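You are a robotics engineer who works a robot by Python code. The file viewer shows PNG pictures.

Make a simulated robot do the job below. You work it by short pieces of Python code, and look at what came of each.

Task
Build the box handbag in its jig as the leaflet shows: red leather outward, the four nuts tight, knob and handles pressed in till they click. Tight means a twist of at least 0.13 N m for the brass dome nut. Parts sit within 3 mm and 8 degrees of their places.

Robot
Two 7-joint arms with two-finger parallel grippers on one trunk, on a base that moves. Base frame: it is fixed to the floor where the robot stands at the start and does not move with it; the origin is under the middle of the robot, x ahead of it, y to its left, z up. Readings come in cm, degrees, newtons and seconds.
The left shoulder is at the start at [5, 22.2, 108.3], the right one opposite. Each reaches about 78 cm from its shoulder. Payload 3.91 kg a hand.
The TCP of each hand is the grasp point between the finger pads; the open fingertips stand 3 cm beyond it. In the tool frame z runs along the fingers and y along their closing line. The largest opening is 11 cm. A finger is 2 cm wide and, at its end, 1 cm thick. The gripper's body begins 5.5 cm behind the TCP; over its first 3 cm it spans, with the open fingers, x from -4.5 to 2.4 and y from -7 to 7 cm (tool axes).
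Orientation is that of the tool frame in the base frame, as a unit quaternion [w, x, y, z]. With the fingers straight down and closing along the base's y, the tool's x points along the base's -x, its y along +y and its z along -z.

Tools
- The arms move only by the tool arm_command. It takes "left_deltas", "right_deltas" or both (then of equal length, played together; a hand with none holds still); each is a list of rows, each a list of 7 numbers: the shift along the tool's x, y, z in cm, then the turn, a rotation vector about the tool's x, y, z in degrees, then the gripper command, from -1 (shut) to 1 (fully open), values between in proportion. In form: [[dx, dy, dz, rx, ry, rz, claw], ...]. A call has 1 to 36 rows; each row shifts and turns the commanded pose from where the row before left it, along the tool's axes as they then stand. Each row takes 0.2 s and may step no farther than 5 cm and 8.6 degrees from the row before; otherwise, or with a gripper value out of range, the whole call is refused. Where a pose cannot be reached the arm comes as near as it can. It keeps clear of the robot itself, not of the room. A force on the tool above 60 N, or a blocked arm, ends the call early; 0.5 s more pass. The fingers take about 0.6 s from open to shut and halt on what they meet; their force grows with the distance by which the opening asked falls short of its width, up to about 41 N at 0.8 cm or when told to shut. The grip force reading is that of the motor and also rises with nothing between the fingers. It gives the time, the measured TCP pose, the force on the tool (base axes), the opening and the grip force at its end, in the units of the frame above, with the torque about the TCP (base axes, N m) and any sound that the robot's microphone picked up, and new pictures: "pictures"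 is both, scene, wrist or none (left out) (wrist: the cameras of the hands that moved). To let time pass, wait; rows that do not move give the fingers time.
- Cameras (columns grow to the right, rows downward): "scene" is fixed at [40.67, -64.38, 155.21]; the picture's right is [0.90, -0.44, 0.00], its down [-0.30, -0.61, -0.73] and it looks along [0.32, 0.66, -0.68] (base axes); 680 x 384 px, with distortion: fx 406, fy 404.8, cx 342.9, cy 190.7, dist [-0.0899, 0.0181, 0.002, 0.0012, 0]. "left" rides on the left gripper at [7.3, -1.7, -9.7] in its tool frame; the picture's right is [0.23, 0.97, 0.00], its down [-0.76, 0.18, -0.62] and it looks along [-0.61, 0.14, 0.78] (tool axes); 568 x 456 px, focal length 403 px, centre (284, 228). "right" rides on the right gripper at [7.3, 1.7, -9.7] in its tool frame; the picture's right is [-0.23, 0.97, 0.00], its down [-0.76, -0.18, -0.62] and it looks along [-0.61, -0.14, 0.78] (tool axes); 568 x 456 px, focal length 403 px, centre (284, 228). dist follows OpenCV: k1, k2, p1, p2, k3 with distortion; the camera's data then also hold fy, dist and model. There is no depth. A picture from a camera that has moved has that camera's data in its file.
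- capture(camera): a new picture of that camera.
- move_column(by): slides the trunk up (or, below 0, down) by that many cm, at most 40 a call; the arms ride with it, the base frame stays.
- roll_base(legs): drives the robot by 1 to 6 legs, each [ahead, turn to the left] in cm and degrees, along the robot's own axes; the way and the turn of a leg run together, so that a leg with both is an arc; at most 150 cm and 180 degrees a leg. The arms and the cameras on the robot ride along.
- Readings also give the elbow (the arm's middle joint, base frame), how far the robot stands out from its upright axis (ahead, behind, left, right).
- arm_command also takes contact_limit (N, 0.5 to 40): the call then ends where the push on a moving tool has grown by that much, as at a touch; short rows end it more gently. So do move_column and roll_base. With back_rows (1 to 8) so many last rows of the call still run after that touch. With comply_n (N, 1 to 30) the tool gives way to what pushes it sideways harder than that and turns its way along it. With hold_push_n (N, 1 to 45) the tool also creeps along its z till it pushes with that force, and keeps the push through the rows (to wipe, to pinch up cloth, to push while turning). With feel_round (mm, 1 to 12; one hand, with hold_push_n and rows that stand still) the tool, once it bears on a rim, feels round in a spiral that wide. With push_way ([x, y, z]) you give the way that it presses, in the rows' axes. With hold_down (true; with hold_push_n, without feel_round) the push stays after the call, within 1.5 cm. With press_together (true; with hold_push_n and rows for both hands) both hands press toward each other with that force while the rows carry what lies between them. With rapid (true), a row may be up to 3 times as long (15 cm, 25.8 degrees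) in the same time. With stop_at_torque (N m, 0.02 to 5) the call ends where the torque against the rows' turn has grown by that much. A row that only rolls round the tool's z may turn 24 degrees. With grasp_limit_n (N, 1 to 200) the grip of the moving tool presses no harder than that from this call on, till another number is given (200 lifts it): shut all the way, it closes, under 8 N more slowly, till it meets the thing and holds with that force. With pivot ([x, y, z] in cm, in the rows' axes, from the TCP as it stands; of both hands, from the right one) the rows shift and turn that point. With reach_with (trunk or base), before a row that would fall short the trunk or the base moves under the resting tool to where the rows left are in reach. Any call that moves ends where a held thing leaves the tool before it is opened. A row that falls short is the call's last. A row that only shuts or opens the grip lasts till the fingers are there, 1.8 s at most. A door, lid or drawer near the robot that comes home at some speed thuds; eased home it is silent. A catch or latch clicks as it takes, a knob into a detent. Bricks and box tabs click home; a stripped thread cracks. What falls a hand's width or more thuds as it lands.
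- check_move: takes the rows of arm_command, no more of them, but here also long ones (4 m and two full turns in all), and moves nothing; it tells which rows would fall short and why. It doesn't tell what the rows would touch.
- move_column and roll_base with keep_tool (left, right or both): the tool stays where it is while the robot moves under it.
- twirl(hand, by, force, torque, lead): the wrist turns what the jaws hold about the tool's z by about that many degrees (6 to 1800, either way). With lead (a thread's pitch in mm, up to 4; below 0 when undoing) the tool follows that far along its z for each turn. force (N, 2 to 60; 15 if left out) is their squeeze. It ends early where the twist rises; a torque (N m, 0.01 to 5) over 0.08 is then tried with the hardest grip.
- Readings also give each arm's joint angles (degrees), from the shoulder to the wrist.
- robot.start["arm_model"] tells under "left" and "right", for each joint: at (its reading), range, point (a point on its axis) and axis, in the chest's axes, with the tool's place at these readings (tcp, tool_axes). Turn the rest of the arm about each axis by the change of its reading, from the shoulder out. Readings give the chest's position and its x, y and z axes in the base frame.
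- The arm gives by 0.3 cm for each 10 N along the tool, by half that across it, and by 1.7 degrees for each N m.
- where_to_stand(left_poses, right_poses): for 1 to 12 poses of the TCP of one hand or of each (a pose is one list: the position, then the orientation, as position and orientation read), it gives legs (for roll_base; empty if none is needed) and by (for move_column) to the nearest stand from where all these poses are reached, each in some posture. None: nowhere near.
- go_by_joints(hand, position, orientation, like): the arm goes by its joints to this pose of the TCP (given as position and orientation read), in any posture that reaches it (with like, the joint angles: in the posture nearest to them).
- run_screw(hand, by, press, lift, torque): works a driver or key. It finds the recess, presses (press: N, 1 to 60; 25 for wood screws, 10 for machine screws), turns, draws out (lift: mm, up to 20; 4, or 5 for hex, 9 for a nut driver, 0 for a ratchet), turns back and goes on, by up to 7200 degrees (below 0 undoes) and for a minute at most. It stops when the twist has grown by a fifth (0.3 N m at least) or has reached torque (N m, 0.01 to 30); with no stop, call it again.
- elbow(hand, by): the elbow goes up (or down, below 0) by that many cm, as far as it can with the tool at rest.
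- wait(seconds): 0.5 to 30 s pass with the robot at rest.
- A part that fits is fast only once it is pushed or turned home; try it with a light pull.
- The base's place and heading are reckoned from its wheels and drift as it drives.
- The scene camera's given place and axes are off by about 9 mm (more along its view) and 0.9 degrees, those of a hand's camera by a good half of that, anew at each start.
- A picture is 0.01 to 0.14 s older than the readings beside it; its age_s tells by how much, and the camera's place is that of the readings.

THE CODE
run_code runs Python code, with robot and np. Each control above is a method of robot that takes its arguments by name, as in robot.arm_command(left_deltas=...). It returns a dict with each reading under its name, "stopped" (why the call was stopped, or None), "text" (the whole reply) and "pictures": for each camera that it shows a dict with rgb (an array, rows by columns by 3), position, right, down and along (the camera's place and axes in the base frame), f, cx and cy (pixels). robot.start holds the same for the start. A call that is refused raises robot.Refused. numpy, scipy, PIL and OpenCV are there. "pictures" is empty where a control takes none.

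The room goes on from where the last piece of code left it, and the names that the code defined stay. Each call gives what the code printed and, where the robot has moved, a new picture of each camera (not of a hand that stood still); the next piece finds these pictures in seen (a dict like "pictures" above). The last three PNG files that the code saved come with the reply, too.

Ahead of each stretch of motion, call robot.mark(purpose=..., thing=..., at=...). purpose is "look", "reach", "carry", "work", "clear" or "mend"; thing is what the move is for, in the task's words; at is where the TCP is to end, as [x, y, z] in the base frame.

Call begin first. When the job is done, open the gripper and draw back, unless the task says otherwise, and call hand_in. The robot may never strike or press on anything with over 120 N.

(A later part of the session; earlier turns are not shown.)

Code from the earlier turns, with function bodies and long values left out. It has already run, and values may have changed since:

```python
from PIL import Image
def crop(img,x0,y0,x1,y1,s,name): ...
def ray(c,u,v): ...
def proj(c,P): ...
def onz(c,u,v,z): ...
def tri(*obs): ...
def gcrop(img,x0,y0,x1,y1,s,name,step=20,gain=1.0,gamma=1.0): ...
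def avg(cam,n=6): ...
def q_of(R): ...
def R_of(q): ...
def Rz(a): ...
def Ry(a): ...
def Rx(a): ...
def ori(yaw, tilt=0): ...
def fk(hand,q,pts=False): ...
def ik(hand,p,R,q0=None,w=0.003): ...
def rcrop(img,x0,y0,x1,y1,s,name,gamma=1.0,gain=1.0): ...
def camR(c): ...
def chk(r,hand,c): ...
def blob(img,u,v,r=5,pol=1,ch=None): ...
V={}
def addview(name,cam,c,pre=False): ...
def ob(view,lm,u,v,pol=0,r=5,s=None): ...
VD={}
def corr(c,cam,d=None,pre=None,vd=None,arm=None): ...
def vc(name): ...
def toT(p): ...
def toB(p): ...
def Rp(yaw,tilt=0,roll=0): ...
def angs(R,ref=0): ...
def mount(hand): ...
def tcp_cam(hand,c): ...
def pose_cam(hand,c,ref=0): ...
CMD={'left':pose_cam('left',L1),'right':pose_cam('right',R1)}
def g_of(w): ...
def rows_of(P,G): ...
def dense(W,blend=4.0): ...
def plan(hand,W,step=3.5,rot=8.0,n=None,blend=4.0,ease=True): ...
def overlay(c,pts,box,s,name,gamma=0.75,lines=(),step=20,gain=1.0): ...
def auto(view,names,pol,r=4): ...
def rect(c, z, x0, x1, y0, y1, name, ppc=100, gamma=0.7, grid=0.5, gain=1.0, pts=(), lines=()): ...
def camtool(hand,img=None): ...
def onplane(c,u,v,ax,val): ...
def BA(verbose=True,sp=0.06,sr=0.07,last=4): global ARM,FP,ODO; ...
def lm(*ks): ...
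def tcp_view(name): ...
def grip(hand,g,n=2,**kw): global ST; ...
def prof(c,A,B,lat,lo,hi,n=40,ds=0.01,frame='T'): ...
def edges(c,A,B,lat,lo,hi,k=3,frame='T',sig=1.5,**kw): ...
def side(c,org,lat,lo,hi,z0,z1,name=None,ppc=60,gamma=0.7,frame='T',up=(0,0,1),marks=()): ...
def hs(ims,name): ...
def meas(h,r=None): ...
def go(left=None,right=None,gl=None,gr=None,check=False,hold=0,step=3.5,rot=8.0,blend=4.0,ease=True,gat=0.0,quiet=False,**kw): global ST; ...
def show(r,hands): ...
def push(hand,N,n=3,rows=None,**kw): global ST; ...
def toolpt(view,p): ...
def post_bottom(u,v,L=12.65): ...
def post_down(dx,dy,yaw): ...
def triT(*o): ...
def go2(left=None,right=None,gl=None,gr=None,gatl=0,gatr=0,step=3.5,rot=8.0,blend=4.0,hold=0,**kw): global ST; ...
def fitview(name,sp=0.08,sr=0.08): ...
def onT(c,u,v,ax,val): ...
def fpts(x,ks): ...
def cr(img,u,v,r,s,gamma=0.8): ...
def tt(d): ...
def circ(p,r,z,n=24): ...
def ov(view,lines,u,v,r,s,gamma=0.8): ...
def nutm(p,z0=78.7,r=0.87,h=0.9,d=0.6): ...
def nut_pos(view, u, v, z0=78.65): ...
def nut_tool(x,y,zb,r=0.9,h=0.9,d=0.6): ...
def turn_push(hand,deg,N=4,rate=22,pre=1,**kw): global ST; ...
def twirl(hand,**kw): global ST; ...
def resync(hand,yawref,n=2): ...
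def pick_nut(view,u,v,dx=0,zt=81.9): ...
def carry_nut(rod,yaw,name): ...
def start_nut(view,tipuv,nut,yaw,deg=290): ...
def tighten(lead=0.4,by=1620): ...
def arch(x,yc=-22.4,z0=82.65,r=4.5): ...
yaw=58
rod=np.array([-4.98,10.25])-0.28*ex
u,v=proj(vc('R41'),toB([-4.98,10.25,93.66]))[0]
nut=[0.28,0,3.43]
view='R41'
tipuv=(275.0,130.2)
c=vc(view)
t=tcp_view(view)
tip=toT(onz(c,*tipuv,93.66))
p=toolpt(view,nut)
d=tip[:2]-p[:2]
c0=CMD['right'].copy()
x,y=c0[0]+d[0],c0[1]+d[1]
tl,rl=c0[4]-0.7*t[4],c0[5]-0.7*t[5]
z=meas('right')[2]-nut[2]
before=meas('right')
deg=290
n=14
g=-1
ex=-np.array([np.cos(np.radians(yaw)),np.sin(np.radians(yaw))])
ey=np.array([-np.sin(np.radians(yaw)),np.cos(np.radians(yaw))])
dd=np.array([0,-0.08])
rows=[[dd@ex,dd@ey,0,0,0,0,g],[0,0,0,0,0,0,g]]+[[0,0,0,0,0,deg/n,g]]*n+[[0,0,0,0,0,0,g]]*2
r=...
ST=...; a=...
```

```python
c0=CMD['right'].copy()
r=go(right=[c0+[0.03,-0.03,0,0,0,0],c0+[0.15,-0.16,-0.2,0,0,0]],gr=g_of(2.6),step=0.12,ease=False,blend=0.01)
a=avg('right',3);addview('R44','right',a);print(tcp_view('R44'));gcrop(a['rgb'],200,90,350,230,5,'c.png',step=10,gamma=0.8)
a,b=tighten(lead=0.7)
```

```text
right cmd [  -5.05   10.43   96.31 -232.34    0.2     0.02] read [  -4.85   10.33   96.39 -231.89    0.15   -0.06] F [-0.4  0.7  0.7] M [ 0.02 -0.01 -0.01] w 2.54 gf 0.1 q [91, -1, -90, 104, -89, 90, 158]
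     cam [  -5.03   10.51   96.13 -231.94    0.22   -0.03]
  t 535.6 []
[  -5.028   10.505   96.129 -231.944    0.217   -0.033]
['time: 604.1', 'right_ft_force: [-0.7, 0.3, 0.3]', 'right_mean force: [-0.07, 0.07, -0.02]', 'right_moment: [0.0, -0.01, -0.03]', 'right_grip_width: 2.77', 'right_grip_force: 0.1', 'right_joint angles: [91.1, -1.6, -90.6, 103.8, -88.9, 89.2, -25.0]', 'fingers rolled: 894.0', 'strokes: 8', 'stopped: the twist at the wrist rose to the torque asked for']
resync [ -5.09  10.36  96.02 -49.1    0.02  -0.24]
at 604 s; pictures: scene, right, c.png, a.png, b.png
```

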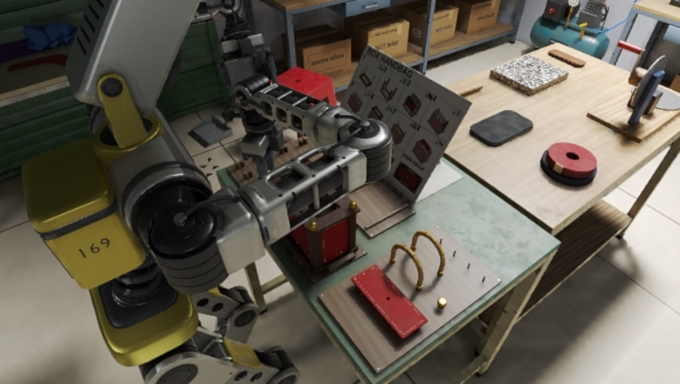

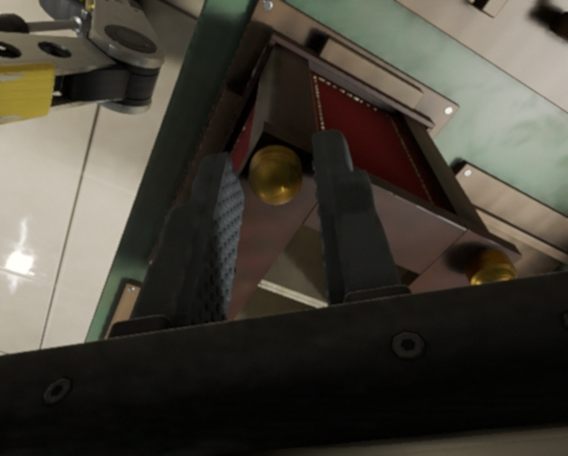

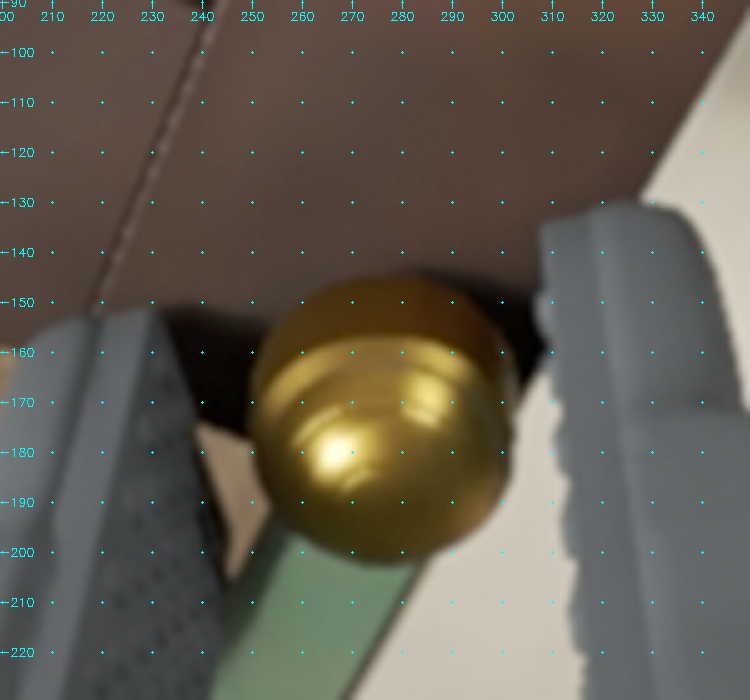

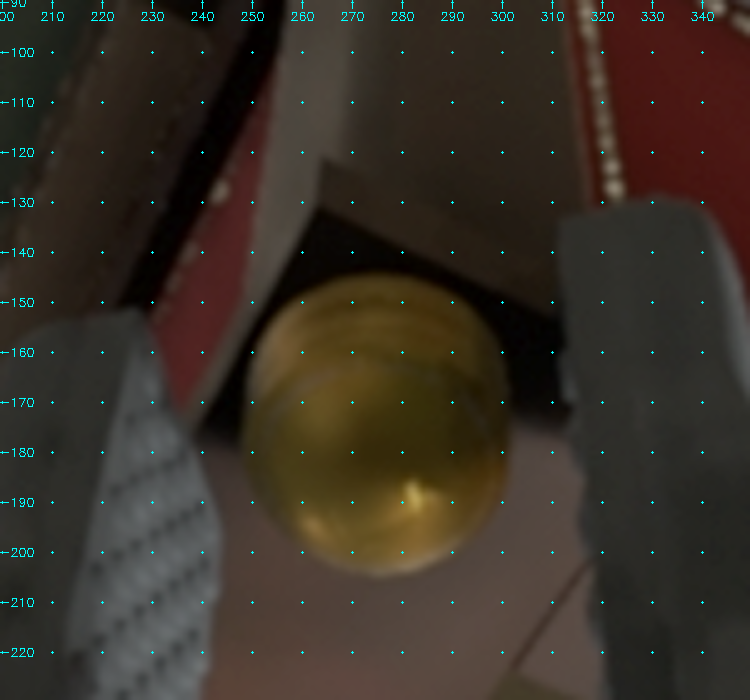

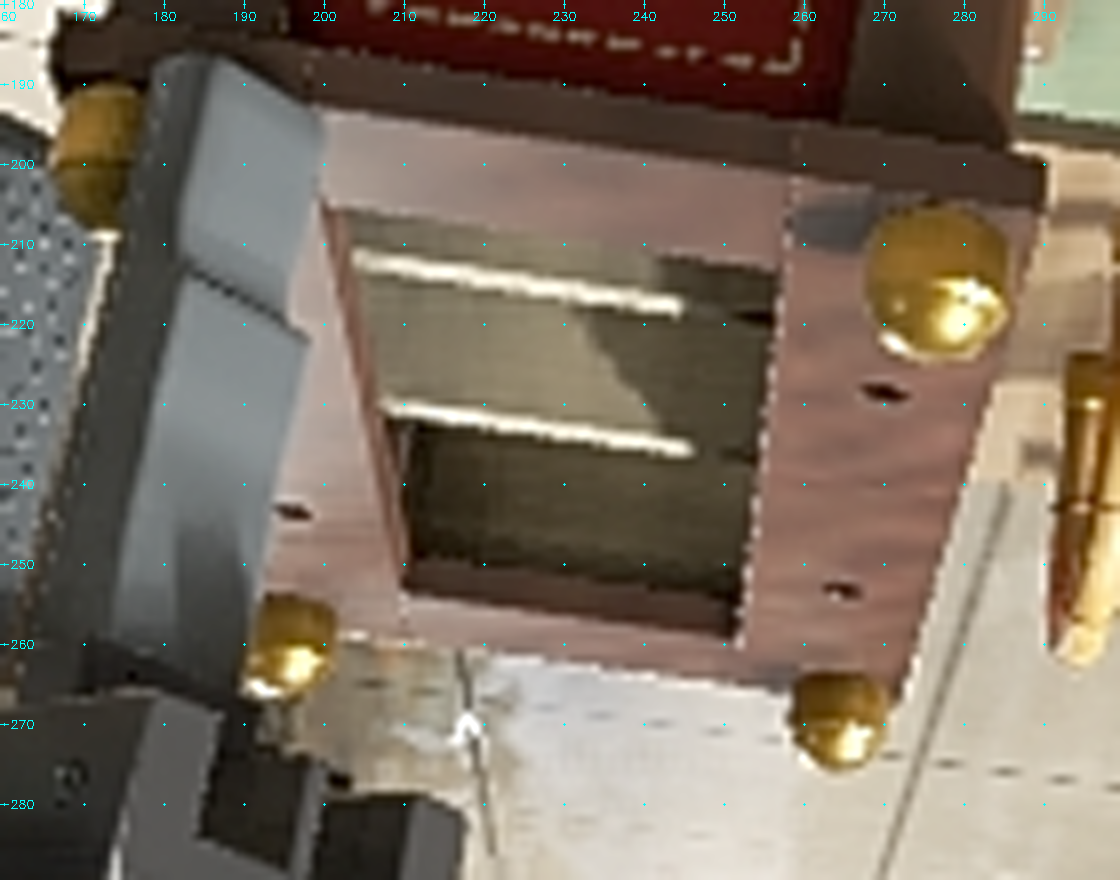

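```python
print(list(V.keys()))
for k in V:
    c=vc(k);P=toB(np.array([[2.5,-25.9,80.7],[-1,-17,80.7],[6,-17,80.7],[-1,-35,80.7],[6,-35,80.7]]))
    if ((P-c['position'])@c['along']).min()<1: continue
    uv=proj(c,P);h,w=c['rgb'].shape[:2]
    ins=((uv[:,0]>0)&(uv[:,0]<w)&(uv[:,1]>0)&(uv[:,1]<h)).sum()
    if ins>=3: print(k,toT(c['position']).round(1),uv.round(0).tolist(),k in VD)
import os;print(os.listdir('.'))
```

```text
['S', 'L0', 'R0', 'L1', 'R1', 'L2', 'R2', 'R3', 'R5', 'R6', 'R7', 'R9', 'R10', 'R11', 'R12', 'R13', 'R14', 'R15', 'R16', 'L7', 'R17', 'L8', 'R18', 'L10', 'R19', 'R20', 'R21', 'L13', 'R22', 'R23', 'L14', 'R24', 'L15', 'R25', 'L16', 'R26', 'L17', 'R27', 'R28', 'L20', 'R29', 'R30', 'L23', 'R32', 'L26', 'L28', 'R33', 'L30', 'R34', 'R4', 'L21', 'R14b', 'L32', 'R36', 'R39', 'R43', 'R44', 'R46', 'R47', 'R40', 'R41', 'R42']
S [-31.5 -58.6 155. ] [[388.0, 298.0], [349.0, 277.0], [375.0, 262.0], [404.0, 340.0], [430.0, 321.0]] False
R0 [-39.8  -3.6 120.2] [[250.0, 312.0], [297.0, 281.0], [313.0, 312.0], [185.0, 312.0], [207.0, 339.0]] True
R1 [ -8.8  -8.6 127.2] [[159.0, 75.0], [224.0, 23.0], [243.0, 88.0], [70.0, 62.0], [101.0, 120.0]] True
L2 [  7.3  41.6 120.1] [[189.0, 286.0], [170.0, 256.0], [211.0, 263.0], [170.0, 306.0], [204.0, 311.0]] True
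R2 [  6.7  -8.2 117.1] [[174.0, 109.0], [154.0, -9.0], [239.0, 28.0], [122.0, 174.0], [188.0, 195.0]] True
R9 [ -2.8  16.8 117.8] [[397.0, 290.0], [364.0, 246.0], [422.0, 236.0], [377.0, 335.0], [425.0, 328.0]] True
R10 [ -2.6  16.3 101.5] [[431.0, 413.0], [389.0, 368.0], [471.0, 358.0], [401.0, 455.0], [464.0, 449.0]] True
R12 [-11.7  -7.6 117.2] [[136.0, 141.0], [209.0, 85.0], [233.0, 153.0], [32.0, 129.0], [72.0, 188.0]] True
R13 [-11.6  -7.3 101.2] [[66.0, 242.0], [168.0, 173.0], [208.0, 257.0], [-87.0, 227.0], [-14.0, 296.0]] True
L7 [  7.4  41.7 120.1] [[190.0, 286.0], [171.0, 256.0], [213.0, 263.0], [171.0, 306.0], [205.0, 311.0]] True
L20 [  8.1  -8.1 115.4] [[482.0, 54.0], [364.0, 71.0], [397.0, -24.0], [553.0, 117.0], [608.0, 35.0]] True
L32 [  3.5  46.6 109.9] [[256.0, 226.0], [238.0, 204.0], [278.0, 210.0], [238.0, 240.0], [270.0, 244.0]] False
R36 [-10.6 -19.   94.8] [[211.0, 276.0], [387.0, 182.0], [397.0, 295.0], [6.0, 257.0], [84.0, 343.0]] False
['now.json', '.link', '.new', 'a.png', '.mark', 'c.png', '.shown', 'printed.txt', 'pics', 'b.png']
at 604 s; pictures: none, as the robot has not moved
```

```python
ims=[rect(vc(k),80.69,-3,8,-37,-15,None,ppc=50,grid=1) for k in ['R1','R2','R12']]
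Image.fromarray(np.vstack(ims)).save('a.png')
Image.fromarray(np.vstack([np.hstack([V[k]['c']['rgb'] for k in ks]) for ks in (['R2','R12'],['R13','R36'])])).save('b.png')
s=avg('scene',8);gcrop(s['rgb'],330,40,480,210,7,'c.png',gamma=0.7)
```

```text
at 604 s; pictures: a.png, b.png, c.png
```

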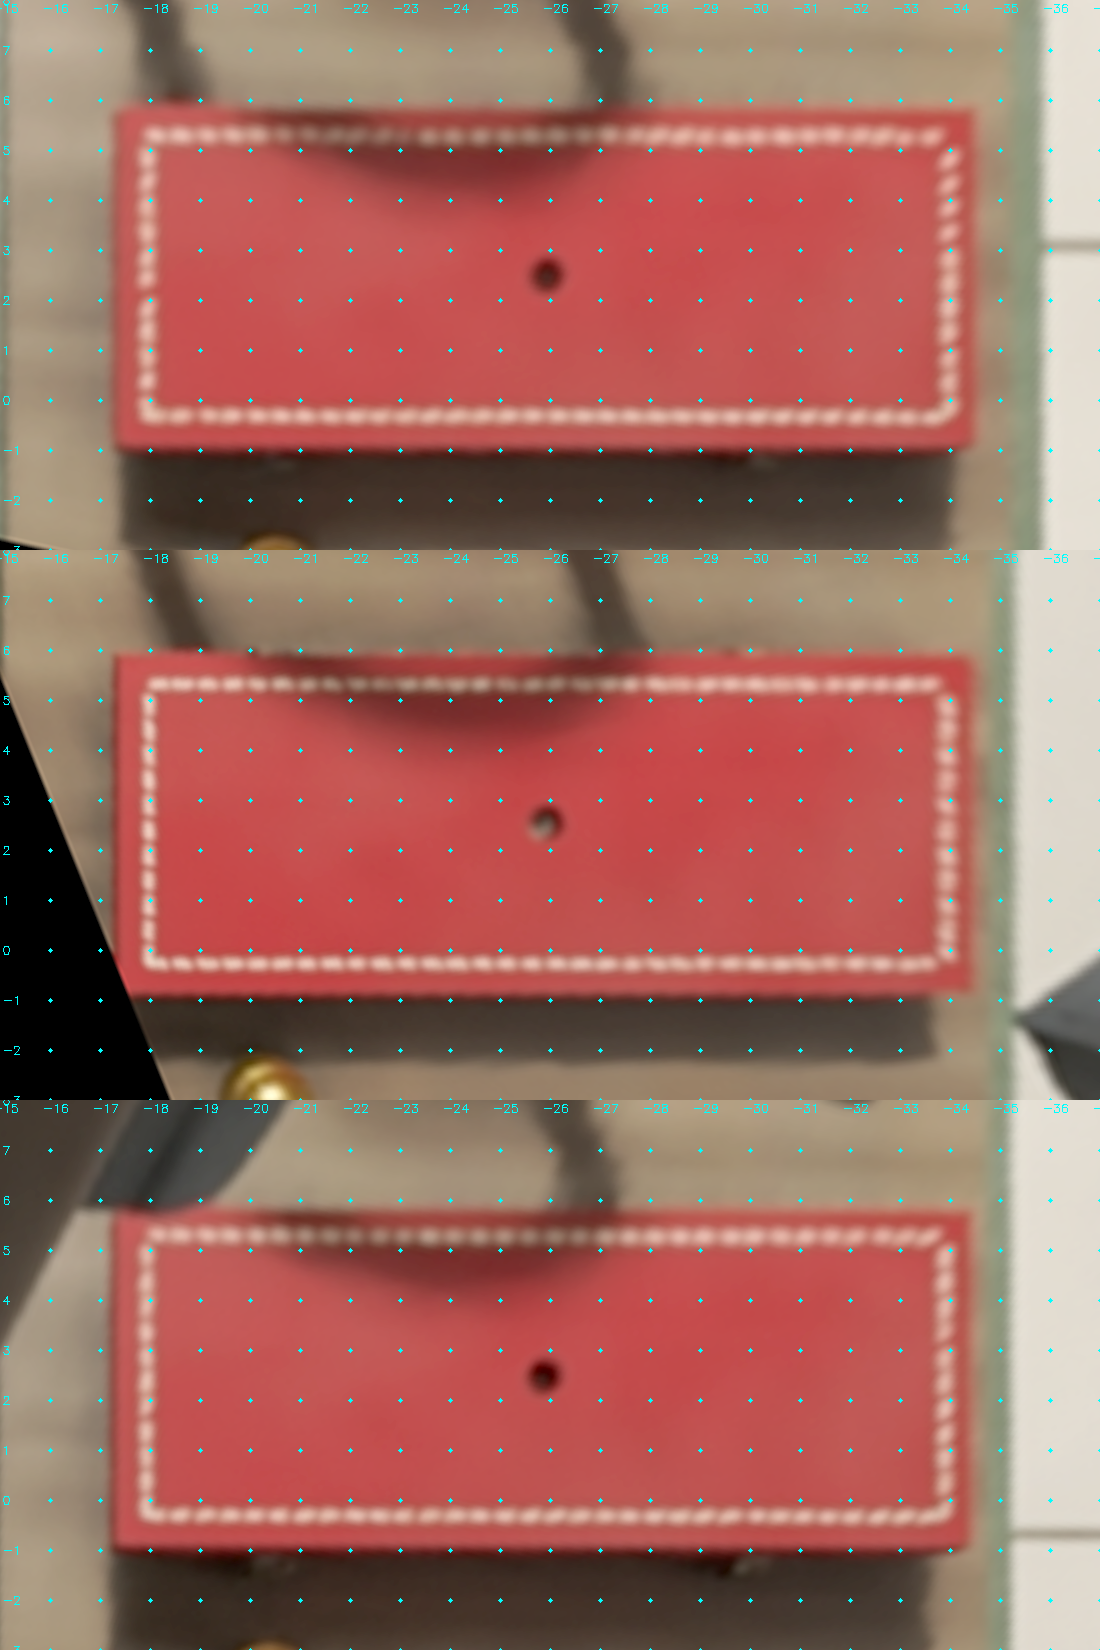

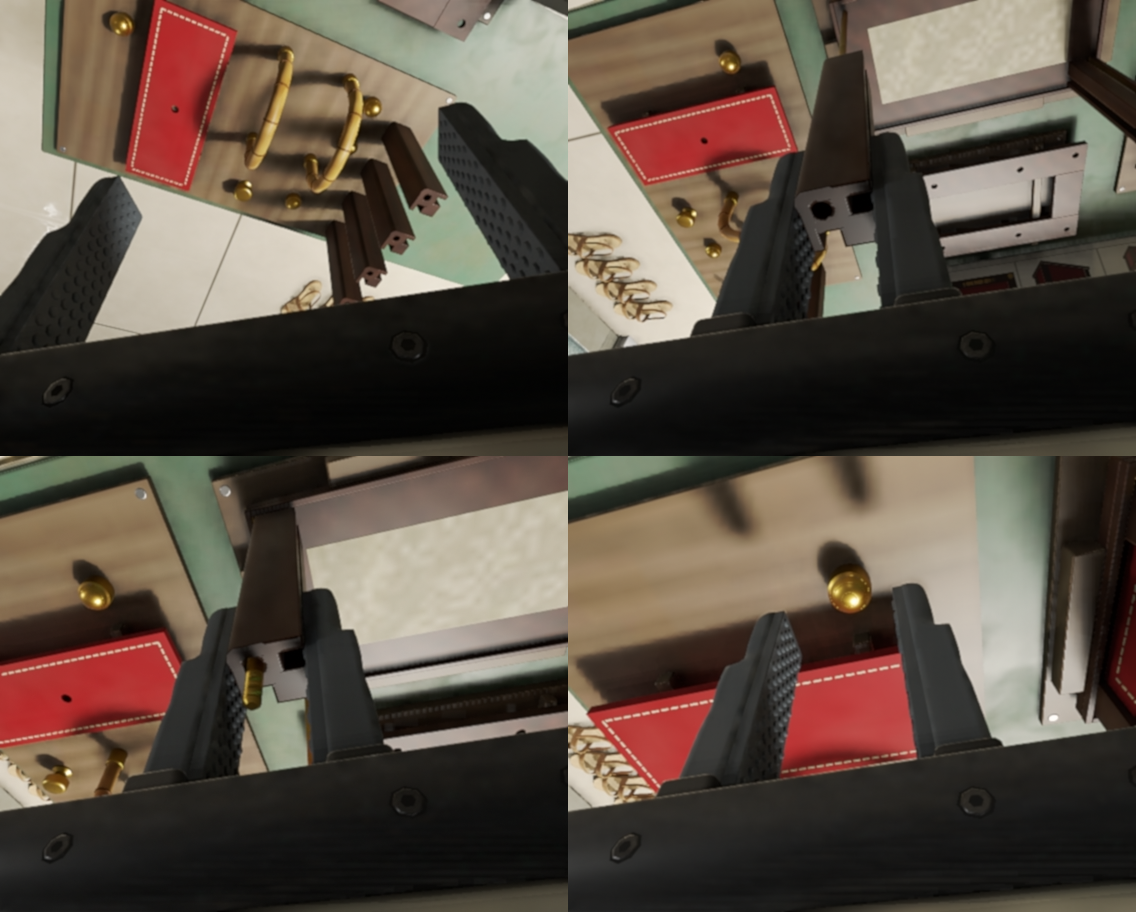

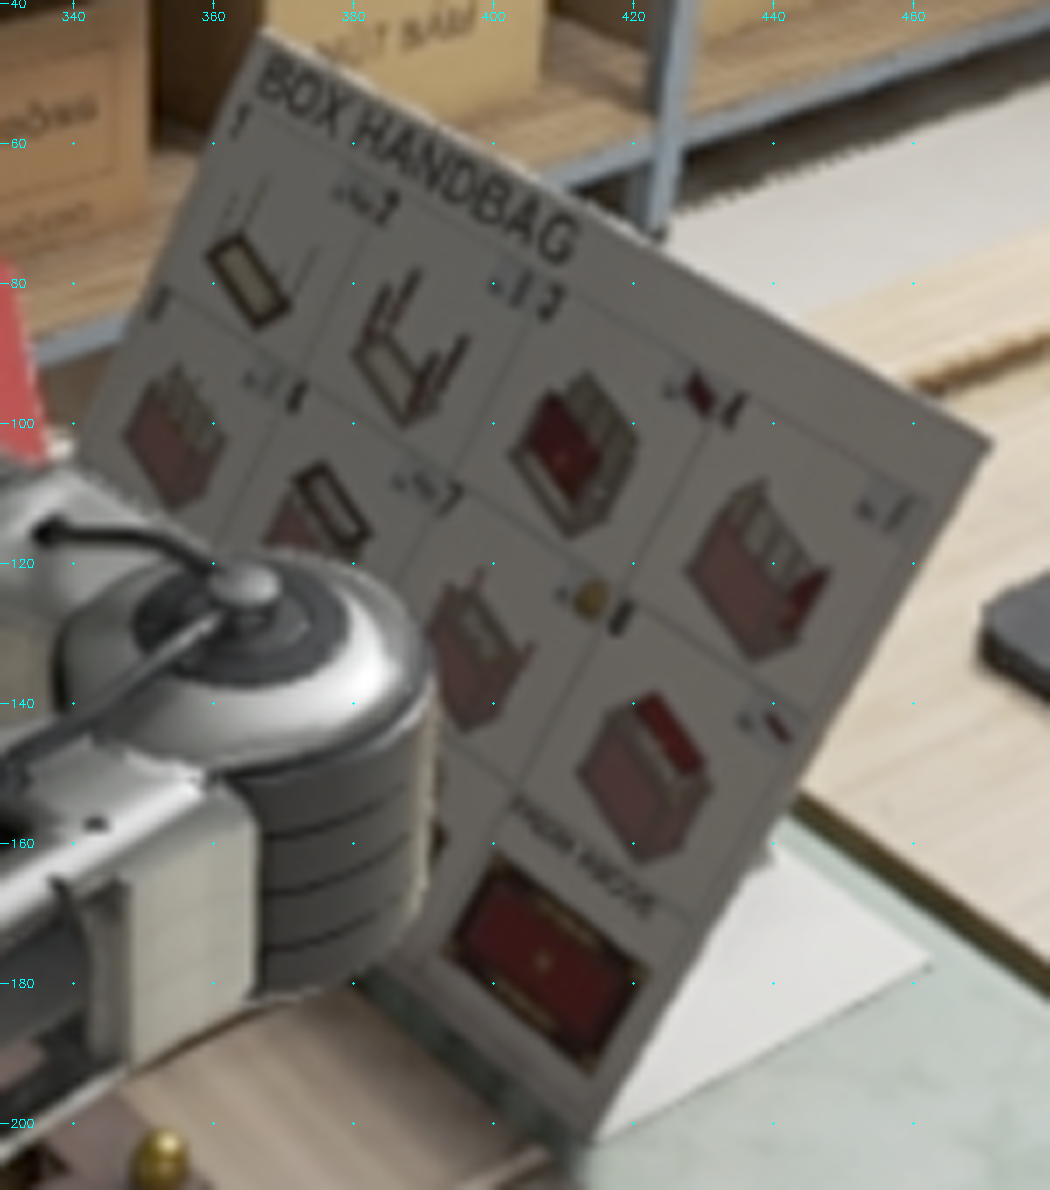

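```python
a=side(vc('R36'),[-0.88,0,0],[0,-1,0],16,36,77,82,None,ppc=55,gamma=0.45)
b=side(vc('R13'),[-0.88,0,0],[0,-1,0],16,36,77,82,None,ppc=55,gamma=0.45)
c=side(vc('R10'),[0,-17.33,0],[1,0,0],-6,14,77,82,None,ppc=55,gamma=0.45)
V['S2']=dict(cam='scene',c=s,pre=V['S']['pre'],obs={})
d=side(vc('S2'),[-0.88,0,0],[0,-1,0],16,36,77,82,None,ppc=55,gamma=0.45)
e=side(vc('S2'),[0,-34.47,0],[1,0,0],-6,14,77,82,None,ppc=55,gamma=0.45)
Image.fromarray(np.vstack([a,b,c,d,e])).save('a.png')
print(os.listdir('pics')[:20])
for k in ['R1','R2','R12']:
    c=vc(k);print(k,[edges(c,[1,y,80.69],[4,y,80.69],[0,1,0],-1,1,k=2) for y in(-17.3,-34.45)],[edges(c,[x,-23,80.69],[x,-28,80.69],[1,0,0],-1,1,k=3) for x in(-0.9,5.87)])
```

```text
['738_right.png', '147_right.json', '813_left.json', '222_right.json', '136_right.png', '001_scene.png', '371_right.json', '221_right.png', '308_scene.json', '273_left.json', '544_left.json', '507_left.png', '021_right.json', '438_right.json', '266_left.png', '090_right.png', '014_left.png', '149_right.json', '462_right.json', '371_left.png']
R1 [[(-0.78, 5.4), (-0.5, -5.4)], [(0.32, 4.7), (0.63, -4.6)]] [[(-0.06, 5.8), (0.46, 7.0), (0.71, -7.0)], [(-0.72, 4.1), (-0.44, -3.6), (-0.05, 2.7)]]
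R2 [[(-0.77, 9.3), (-0.56, -9.3)], [(-0.84, -5.9), (0.36, 4.8)]] [[(0.02, 6.1), (0.52, 8.4), (0.75, -8.4)], [(-0.66, 5.9), (-0.43, -5.5), (0.01, 2.4)]]
R12 [[(-0.74, 6.6), (-0.49, -6.7)], [(-0.76, -7.0), (0.41, 5.4)]] [[(-0.05, 6.1), (0.47, 7.3), (0.71, -7.2)], [(-0.73, 4.9), (-0.45, -4.4), (-0.07, 2.9)]]
at 604 s; pictures: a.png
```

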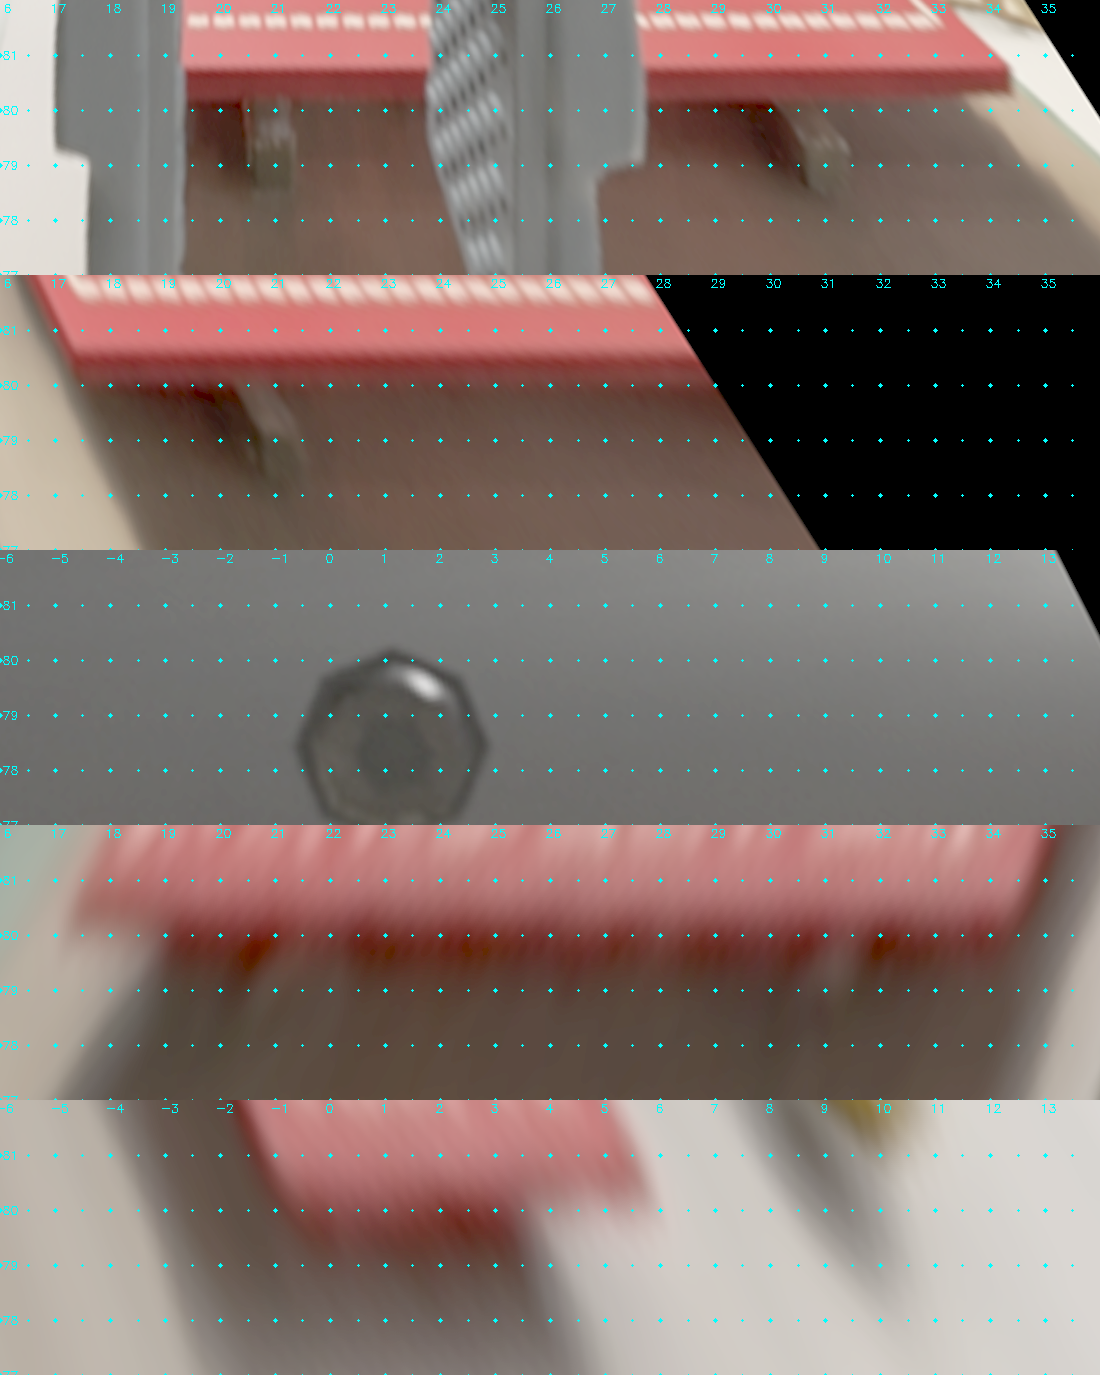

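```python
c0=CMD['right'];lx,ly=2.5,-25.94
W=[[c0[0],c0[1],101,c0[3]],[lx,ly+2,100,-88],[lx,ly,93,-90],[lx,ly,86.0,-90]]
P=go(right=W,check=True,blend=[2,3,1])
robot.mark(purpose='reach',thing='lid',at=toB([lx,ly,83.1]).round(1).tolist())
r=go(right=W,blend=[2,3,1],gr=g_of(8.4),gat=0.25)
c=avg('right');addview('R50','right',c);print(tcp_view('R50'))
rect(vc('R50'),80.69,-3,8,-37,-15,'a.png',ppc=50,grid=1)
```

```text
rows 17 every row is in reach
right cmd [  2.5  -25.94  86.   -90.     0.     0.  ] read [  2.56 -25.91  85.97 -90.15   0.09   0.08] F [ 0.  -0.4  0.2] M [ 0.02 -0.   -0.01] w 8.38 gf 0.0 q [76, 67, -94, 119, -104, 77, -36]
     cam [  2.39 -25.96  85.85 -90.26  -0.     0.17]
  t 608.0 []
[  2.394 -25.961  85.855 -90.257  -0.002   0.172]
at 608 s; pictures: scene, right, a.png
```

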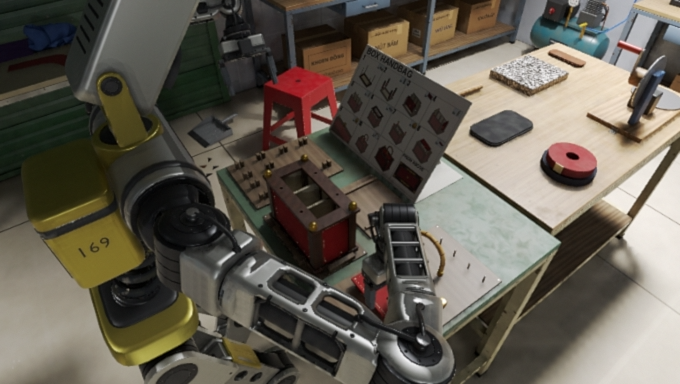

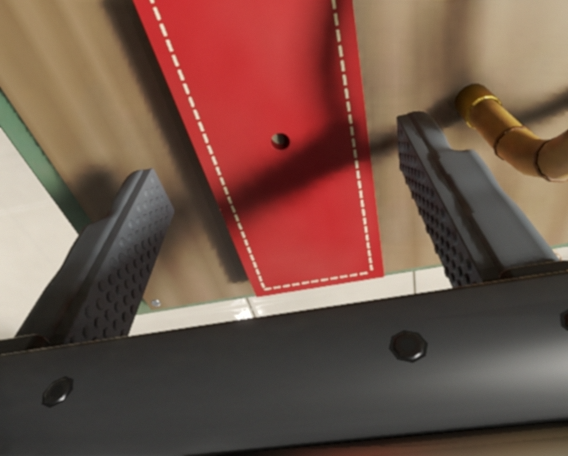

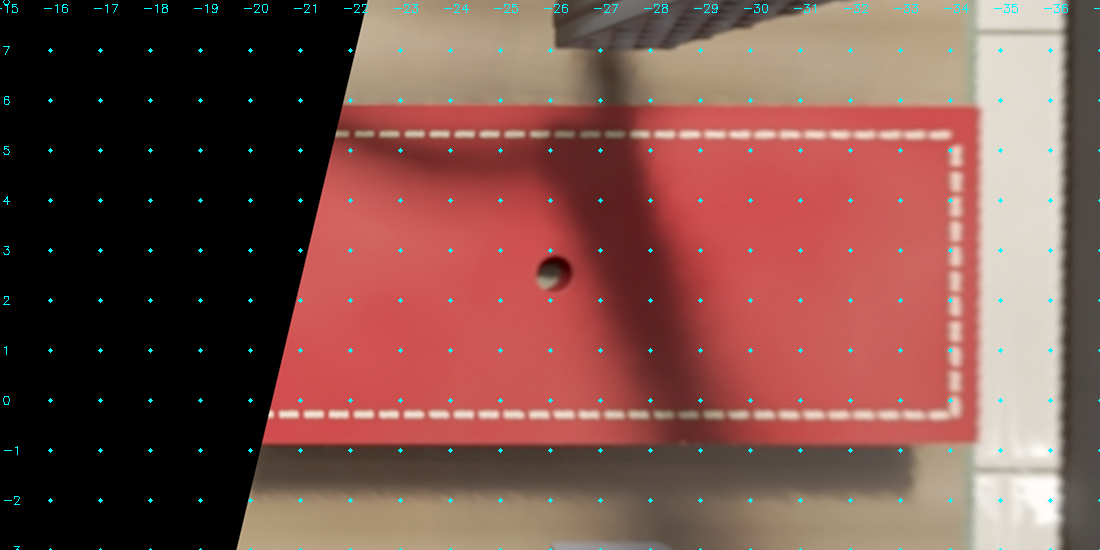

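```python
c0=CMD['right'].copy();m=meas('right');print(m)
x,y=c0[0]+0.1,c0[1]-0.1;z=83.18+(c0[2]-m[2])
r=go(right=[[x,y,84.5,-89.85,0,-0.1],[x,y,z,-89.85,0,-0.1]],step=1.0,blend=0.3,contact_limit=4)
c=avg('right',3);addview('R51','right',c);print(tcp_view('R51'))
r=grip('right',-1,3,grasp_limit_n=35)
c=avg('right',5);addview('R52','right',c);print(tcp_view('R52'))
a=rect(vc('R52'),80.69,-3,8,-37,-20,None,ppc=60,grid=1)
Image.fromarray(a).save('a.png')
hs([cr(c['rgb'],170,180,45,6),cr(c['rgb'],385,140,45,6)],'b.png')
```

```text
[  2.453 -25.943  85.895 -90.219   0.029   0.138]
right cmd [  2.6  -26.04  83.28 -89.85   0.    -0.1 ] read [  2.48 -26.16  83.32 -90.07   0.09   0.08] F [-0.2  0.7  0.4] M [ 0.01 -0.02 -0.02] w 8.38 gf 0.1 q [72, 66, -96, 117, -107, 74, -36]
     cam [  2.29 -26.01  83.28 -90.22   0.05   0.07]
  t 609.4 []
[  2.294 -26.009  83.285 -90.217   0.051   0.066]
right cmd [  2.6  -26.04  83.28 -89.85   0.    -0.1 ] read [  2.49 -26.16  83.33 -90.15   0.09   0.08] F [-0.2  0.4 -0.5] M [ 0.01 -0.06 -0.02] w 6.25 gf 31.3 q [72, 66, -96, 117, -107, 74, -36]
     cam [  2.31 -26.02  83.29 -90.24   0.05   0.09]
  t 610.7 []
[  2.305 -26.019  83.293 -90.237   0.046   0.095]
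at 611 s; pictures: scene, right, a.png, b.png
```

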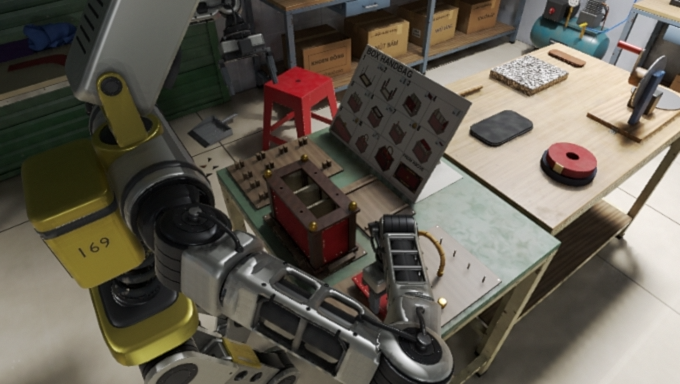

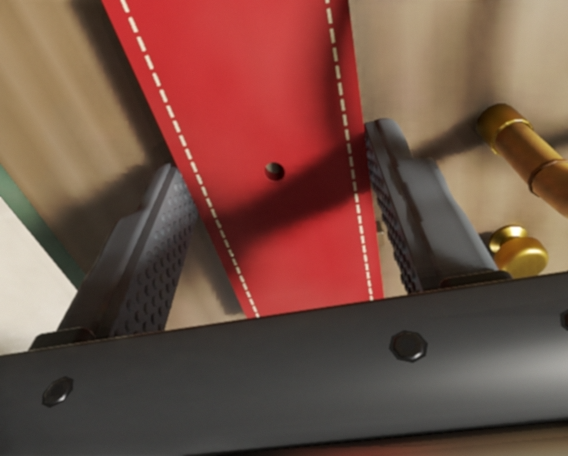

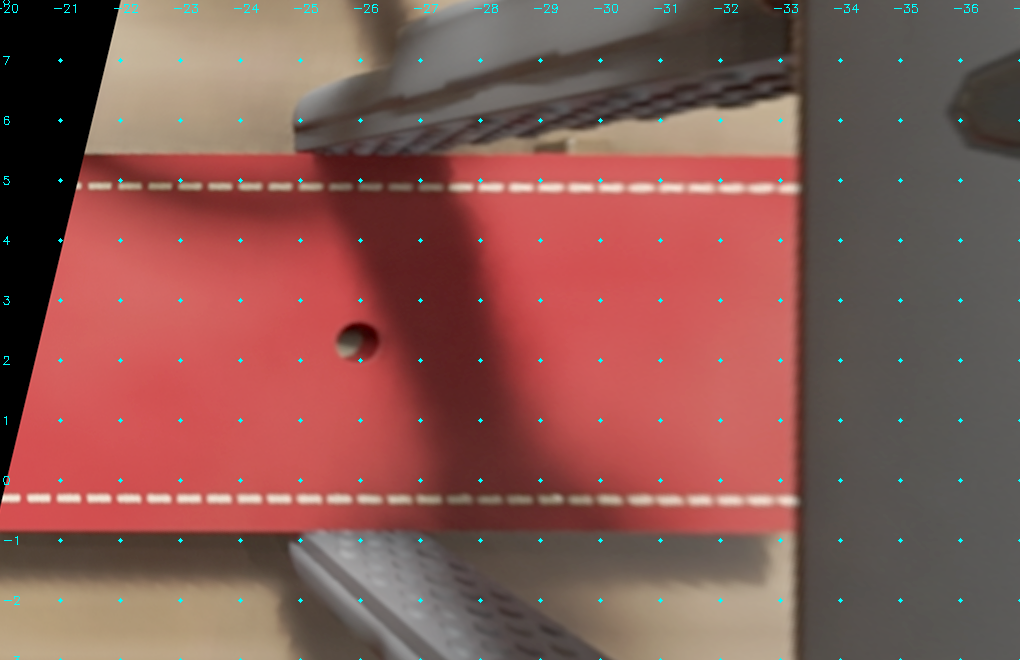

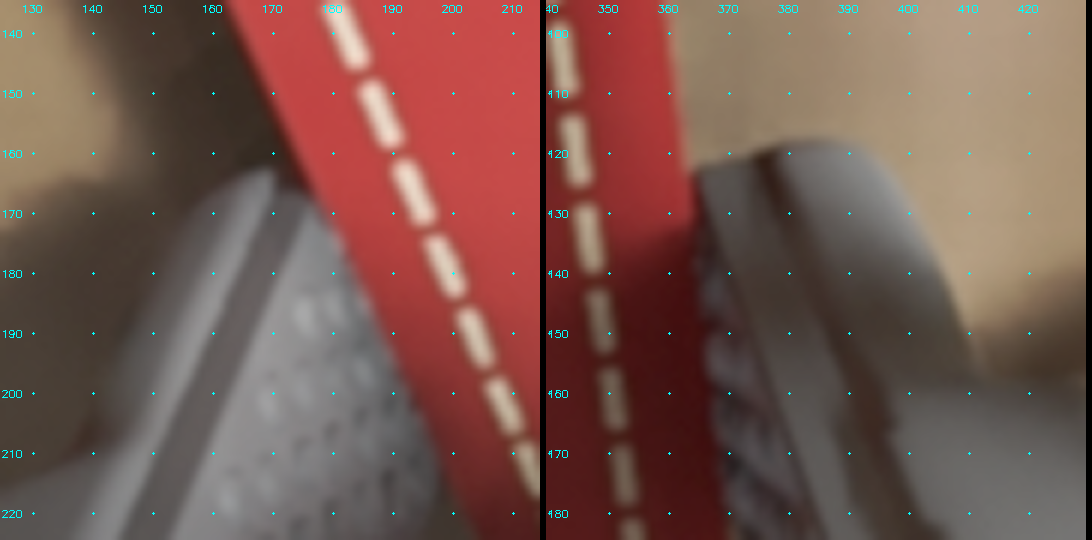

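```python
a=rect(vc('R51'),80.69,-3,8,-37,-20,None,ppc=60,grid=1);b=rect(vc('R52'),80.69,-3,8,-37,-20,None,ppc=60,grid=1)
Image.fromarray(np.vstack([a,b])).save('a.png')
hs([V['R51']['c']['rgb'],V['R52']['c']['rgb']],'b.png')
b=avg('left',6);gcrop(b['rgb'],150,170,310,300,7,'c.png',step=10,gamma=0.8)
print(ST['text'])
```

```text
time: 610.7
left_position: [63.17, 34.34, 105.14]
left_orientation: [0.186, 0.665, 0.701, -0.179]
left_ft_force: [-0.2, 0.1, 0.4]
left_mean force: [-0.09, -0.25, -0.02]
left_moment: [0.03, 0.01, 0.0]
left_grip_width: 10.99
left_grip_force: 0.0
left_joint angles: [129.7, 77.7, -123.7, 100.3, -52.5, 86.1, 104.9]
left_elbow: [34.36, 47.63, 119.44]
right_position: [70.05, -26.35, 83.33]
right_orientation: [0.001, 0.656, 0.754, 0.0]
right_ft_force: [-0.3, 0.4, -0.5]
right_mean force: [0.13, -0.1, 0.06]
right_moment: [0.02, -0.06, -0.02]
right_grip_width: 6.25
right_grip_force: 31.3
right_joint angles: [72.5, 66.1, -95.7, 117.0, -106.8, 74.1, -35.8]
right_elbow: [55.48, -49.63, 110.77]
right joints allow a turn about the tool's z of: [210.0, -130.0]
trunk travel left (down, up): [-39.1, 9.1]
robot x, y, heading: [29.95, -4.02, 8.7]
stands out: [45.9, 29.3, 57.1, 55.0]
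chest position: [30.26, -4.34, 115.03]
chest axes: [[0.9887, 0.1499, 0.0], [-0.1499, 0.9887, 0.0], [0.0, 0.0, 1.0]]
at 611 s; pictures: a.png, b.png, c.png
```

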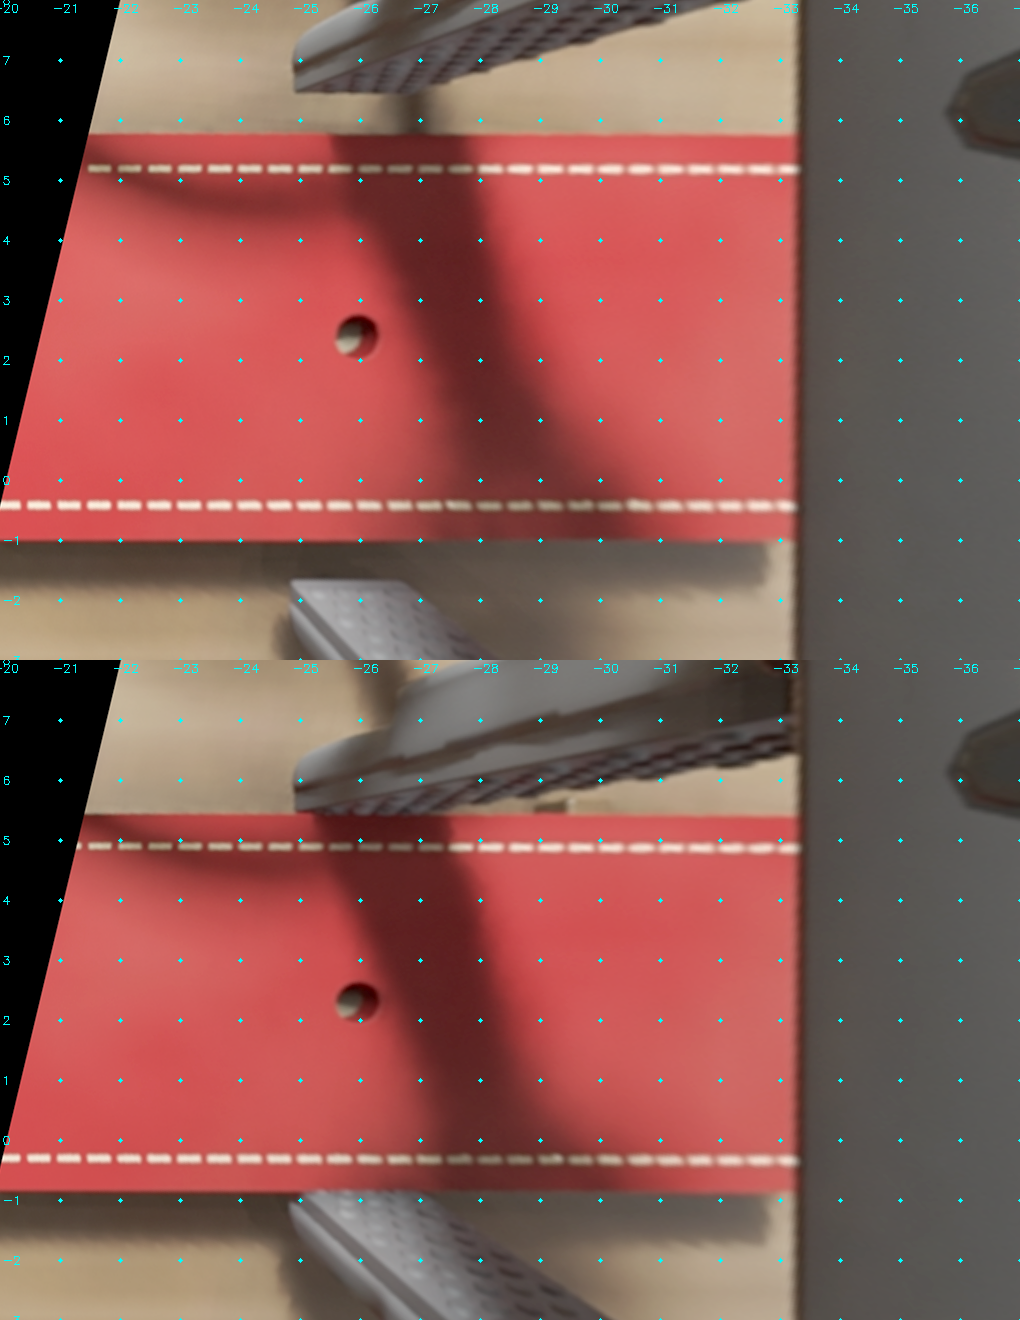

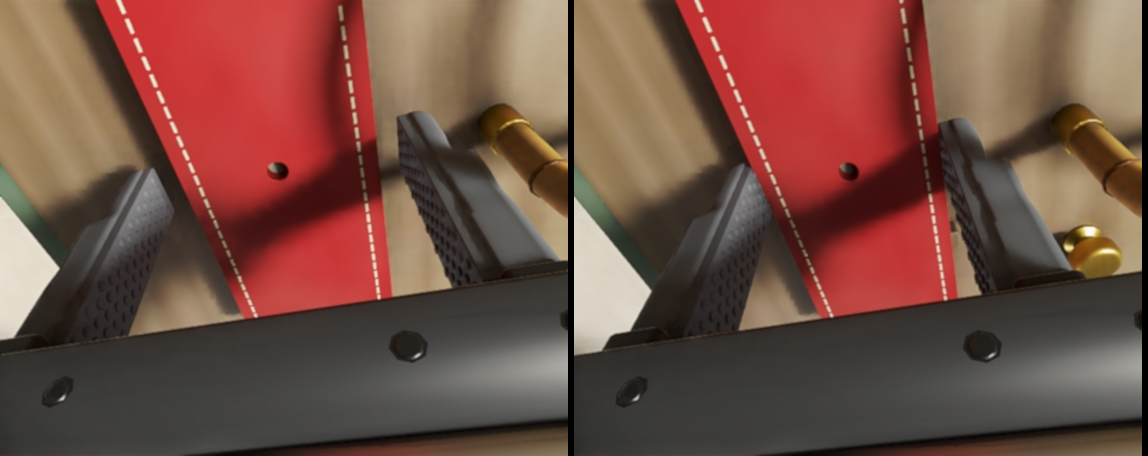

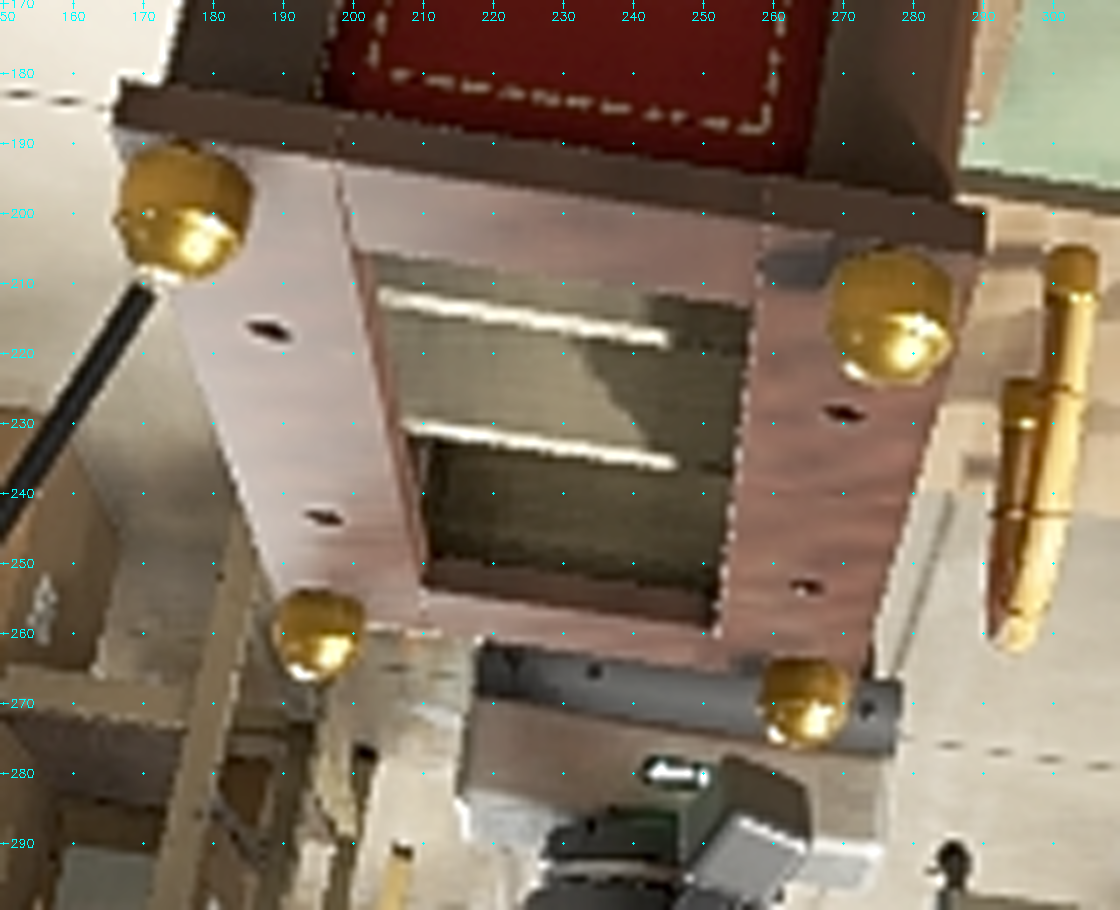

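```python
r=grip('right',-1,2,grasp_limit_n=14)
c=avg('right',5);addview('R53','right',c);print(tcp_view('R53'))
a=rect(vc('R53'),80.69,-3,8,-37,-20,'a.png',ppc=60,grid=1)
```

```text
right cmd [  2.6  -26.04  83.28 -89.85   0.    -0.1 ] read [  2.49 -26.16  83.33 -90.15   0.09   0.08] F [-0.6 -0.3 -0.9] M [ 0.02 -0.02  0.  ] w 6.39 gf 17.0 q [72, 66, -96, 117, -107, 74, -36]
     cam [  2.31 -26.02  83.29 -90.24   0.05   0.09]
  t 611.2 []
[  2.305 -26.019  83.293 -90.235   0.046   0.093]
at 611 s; pictures: scene, a.png
```

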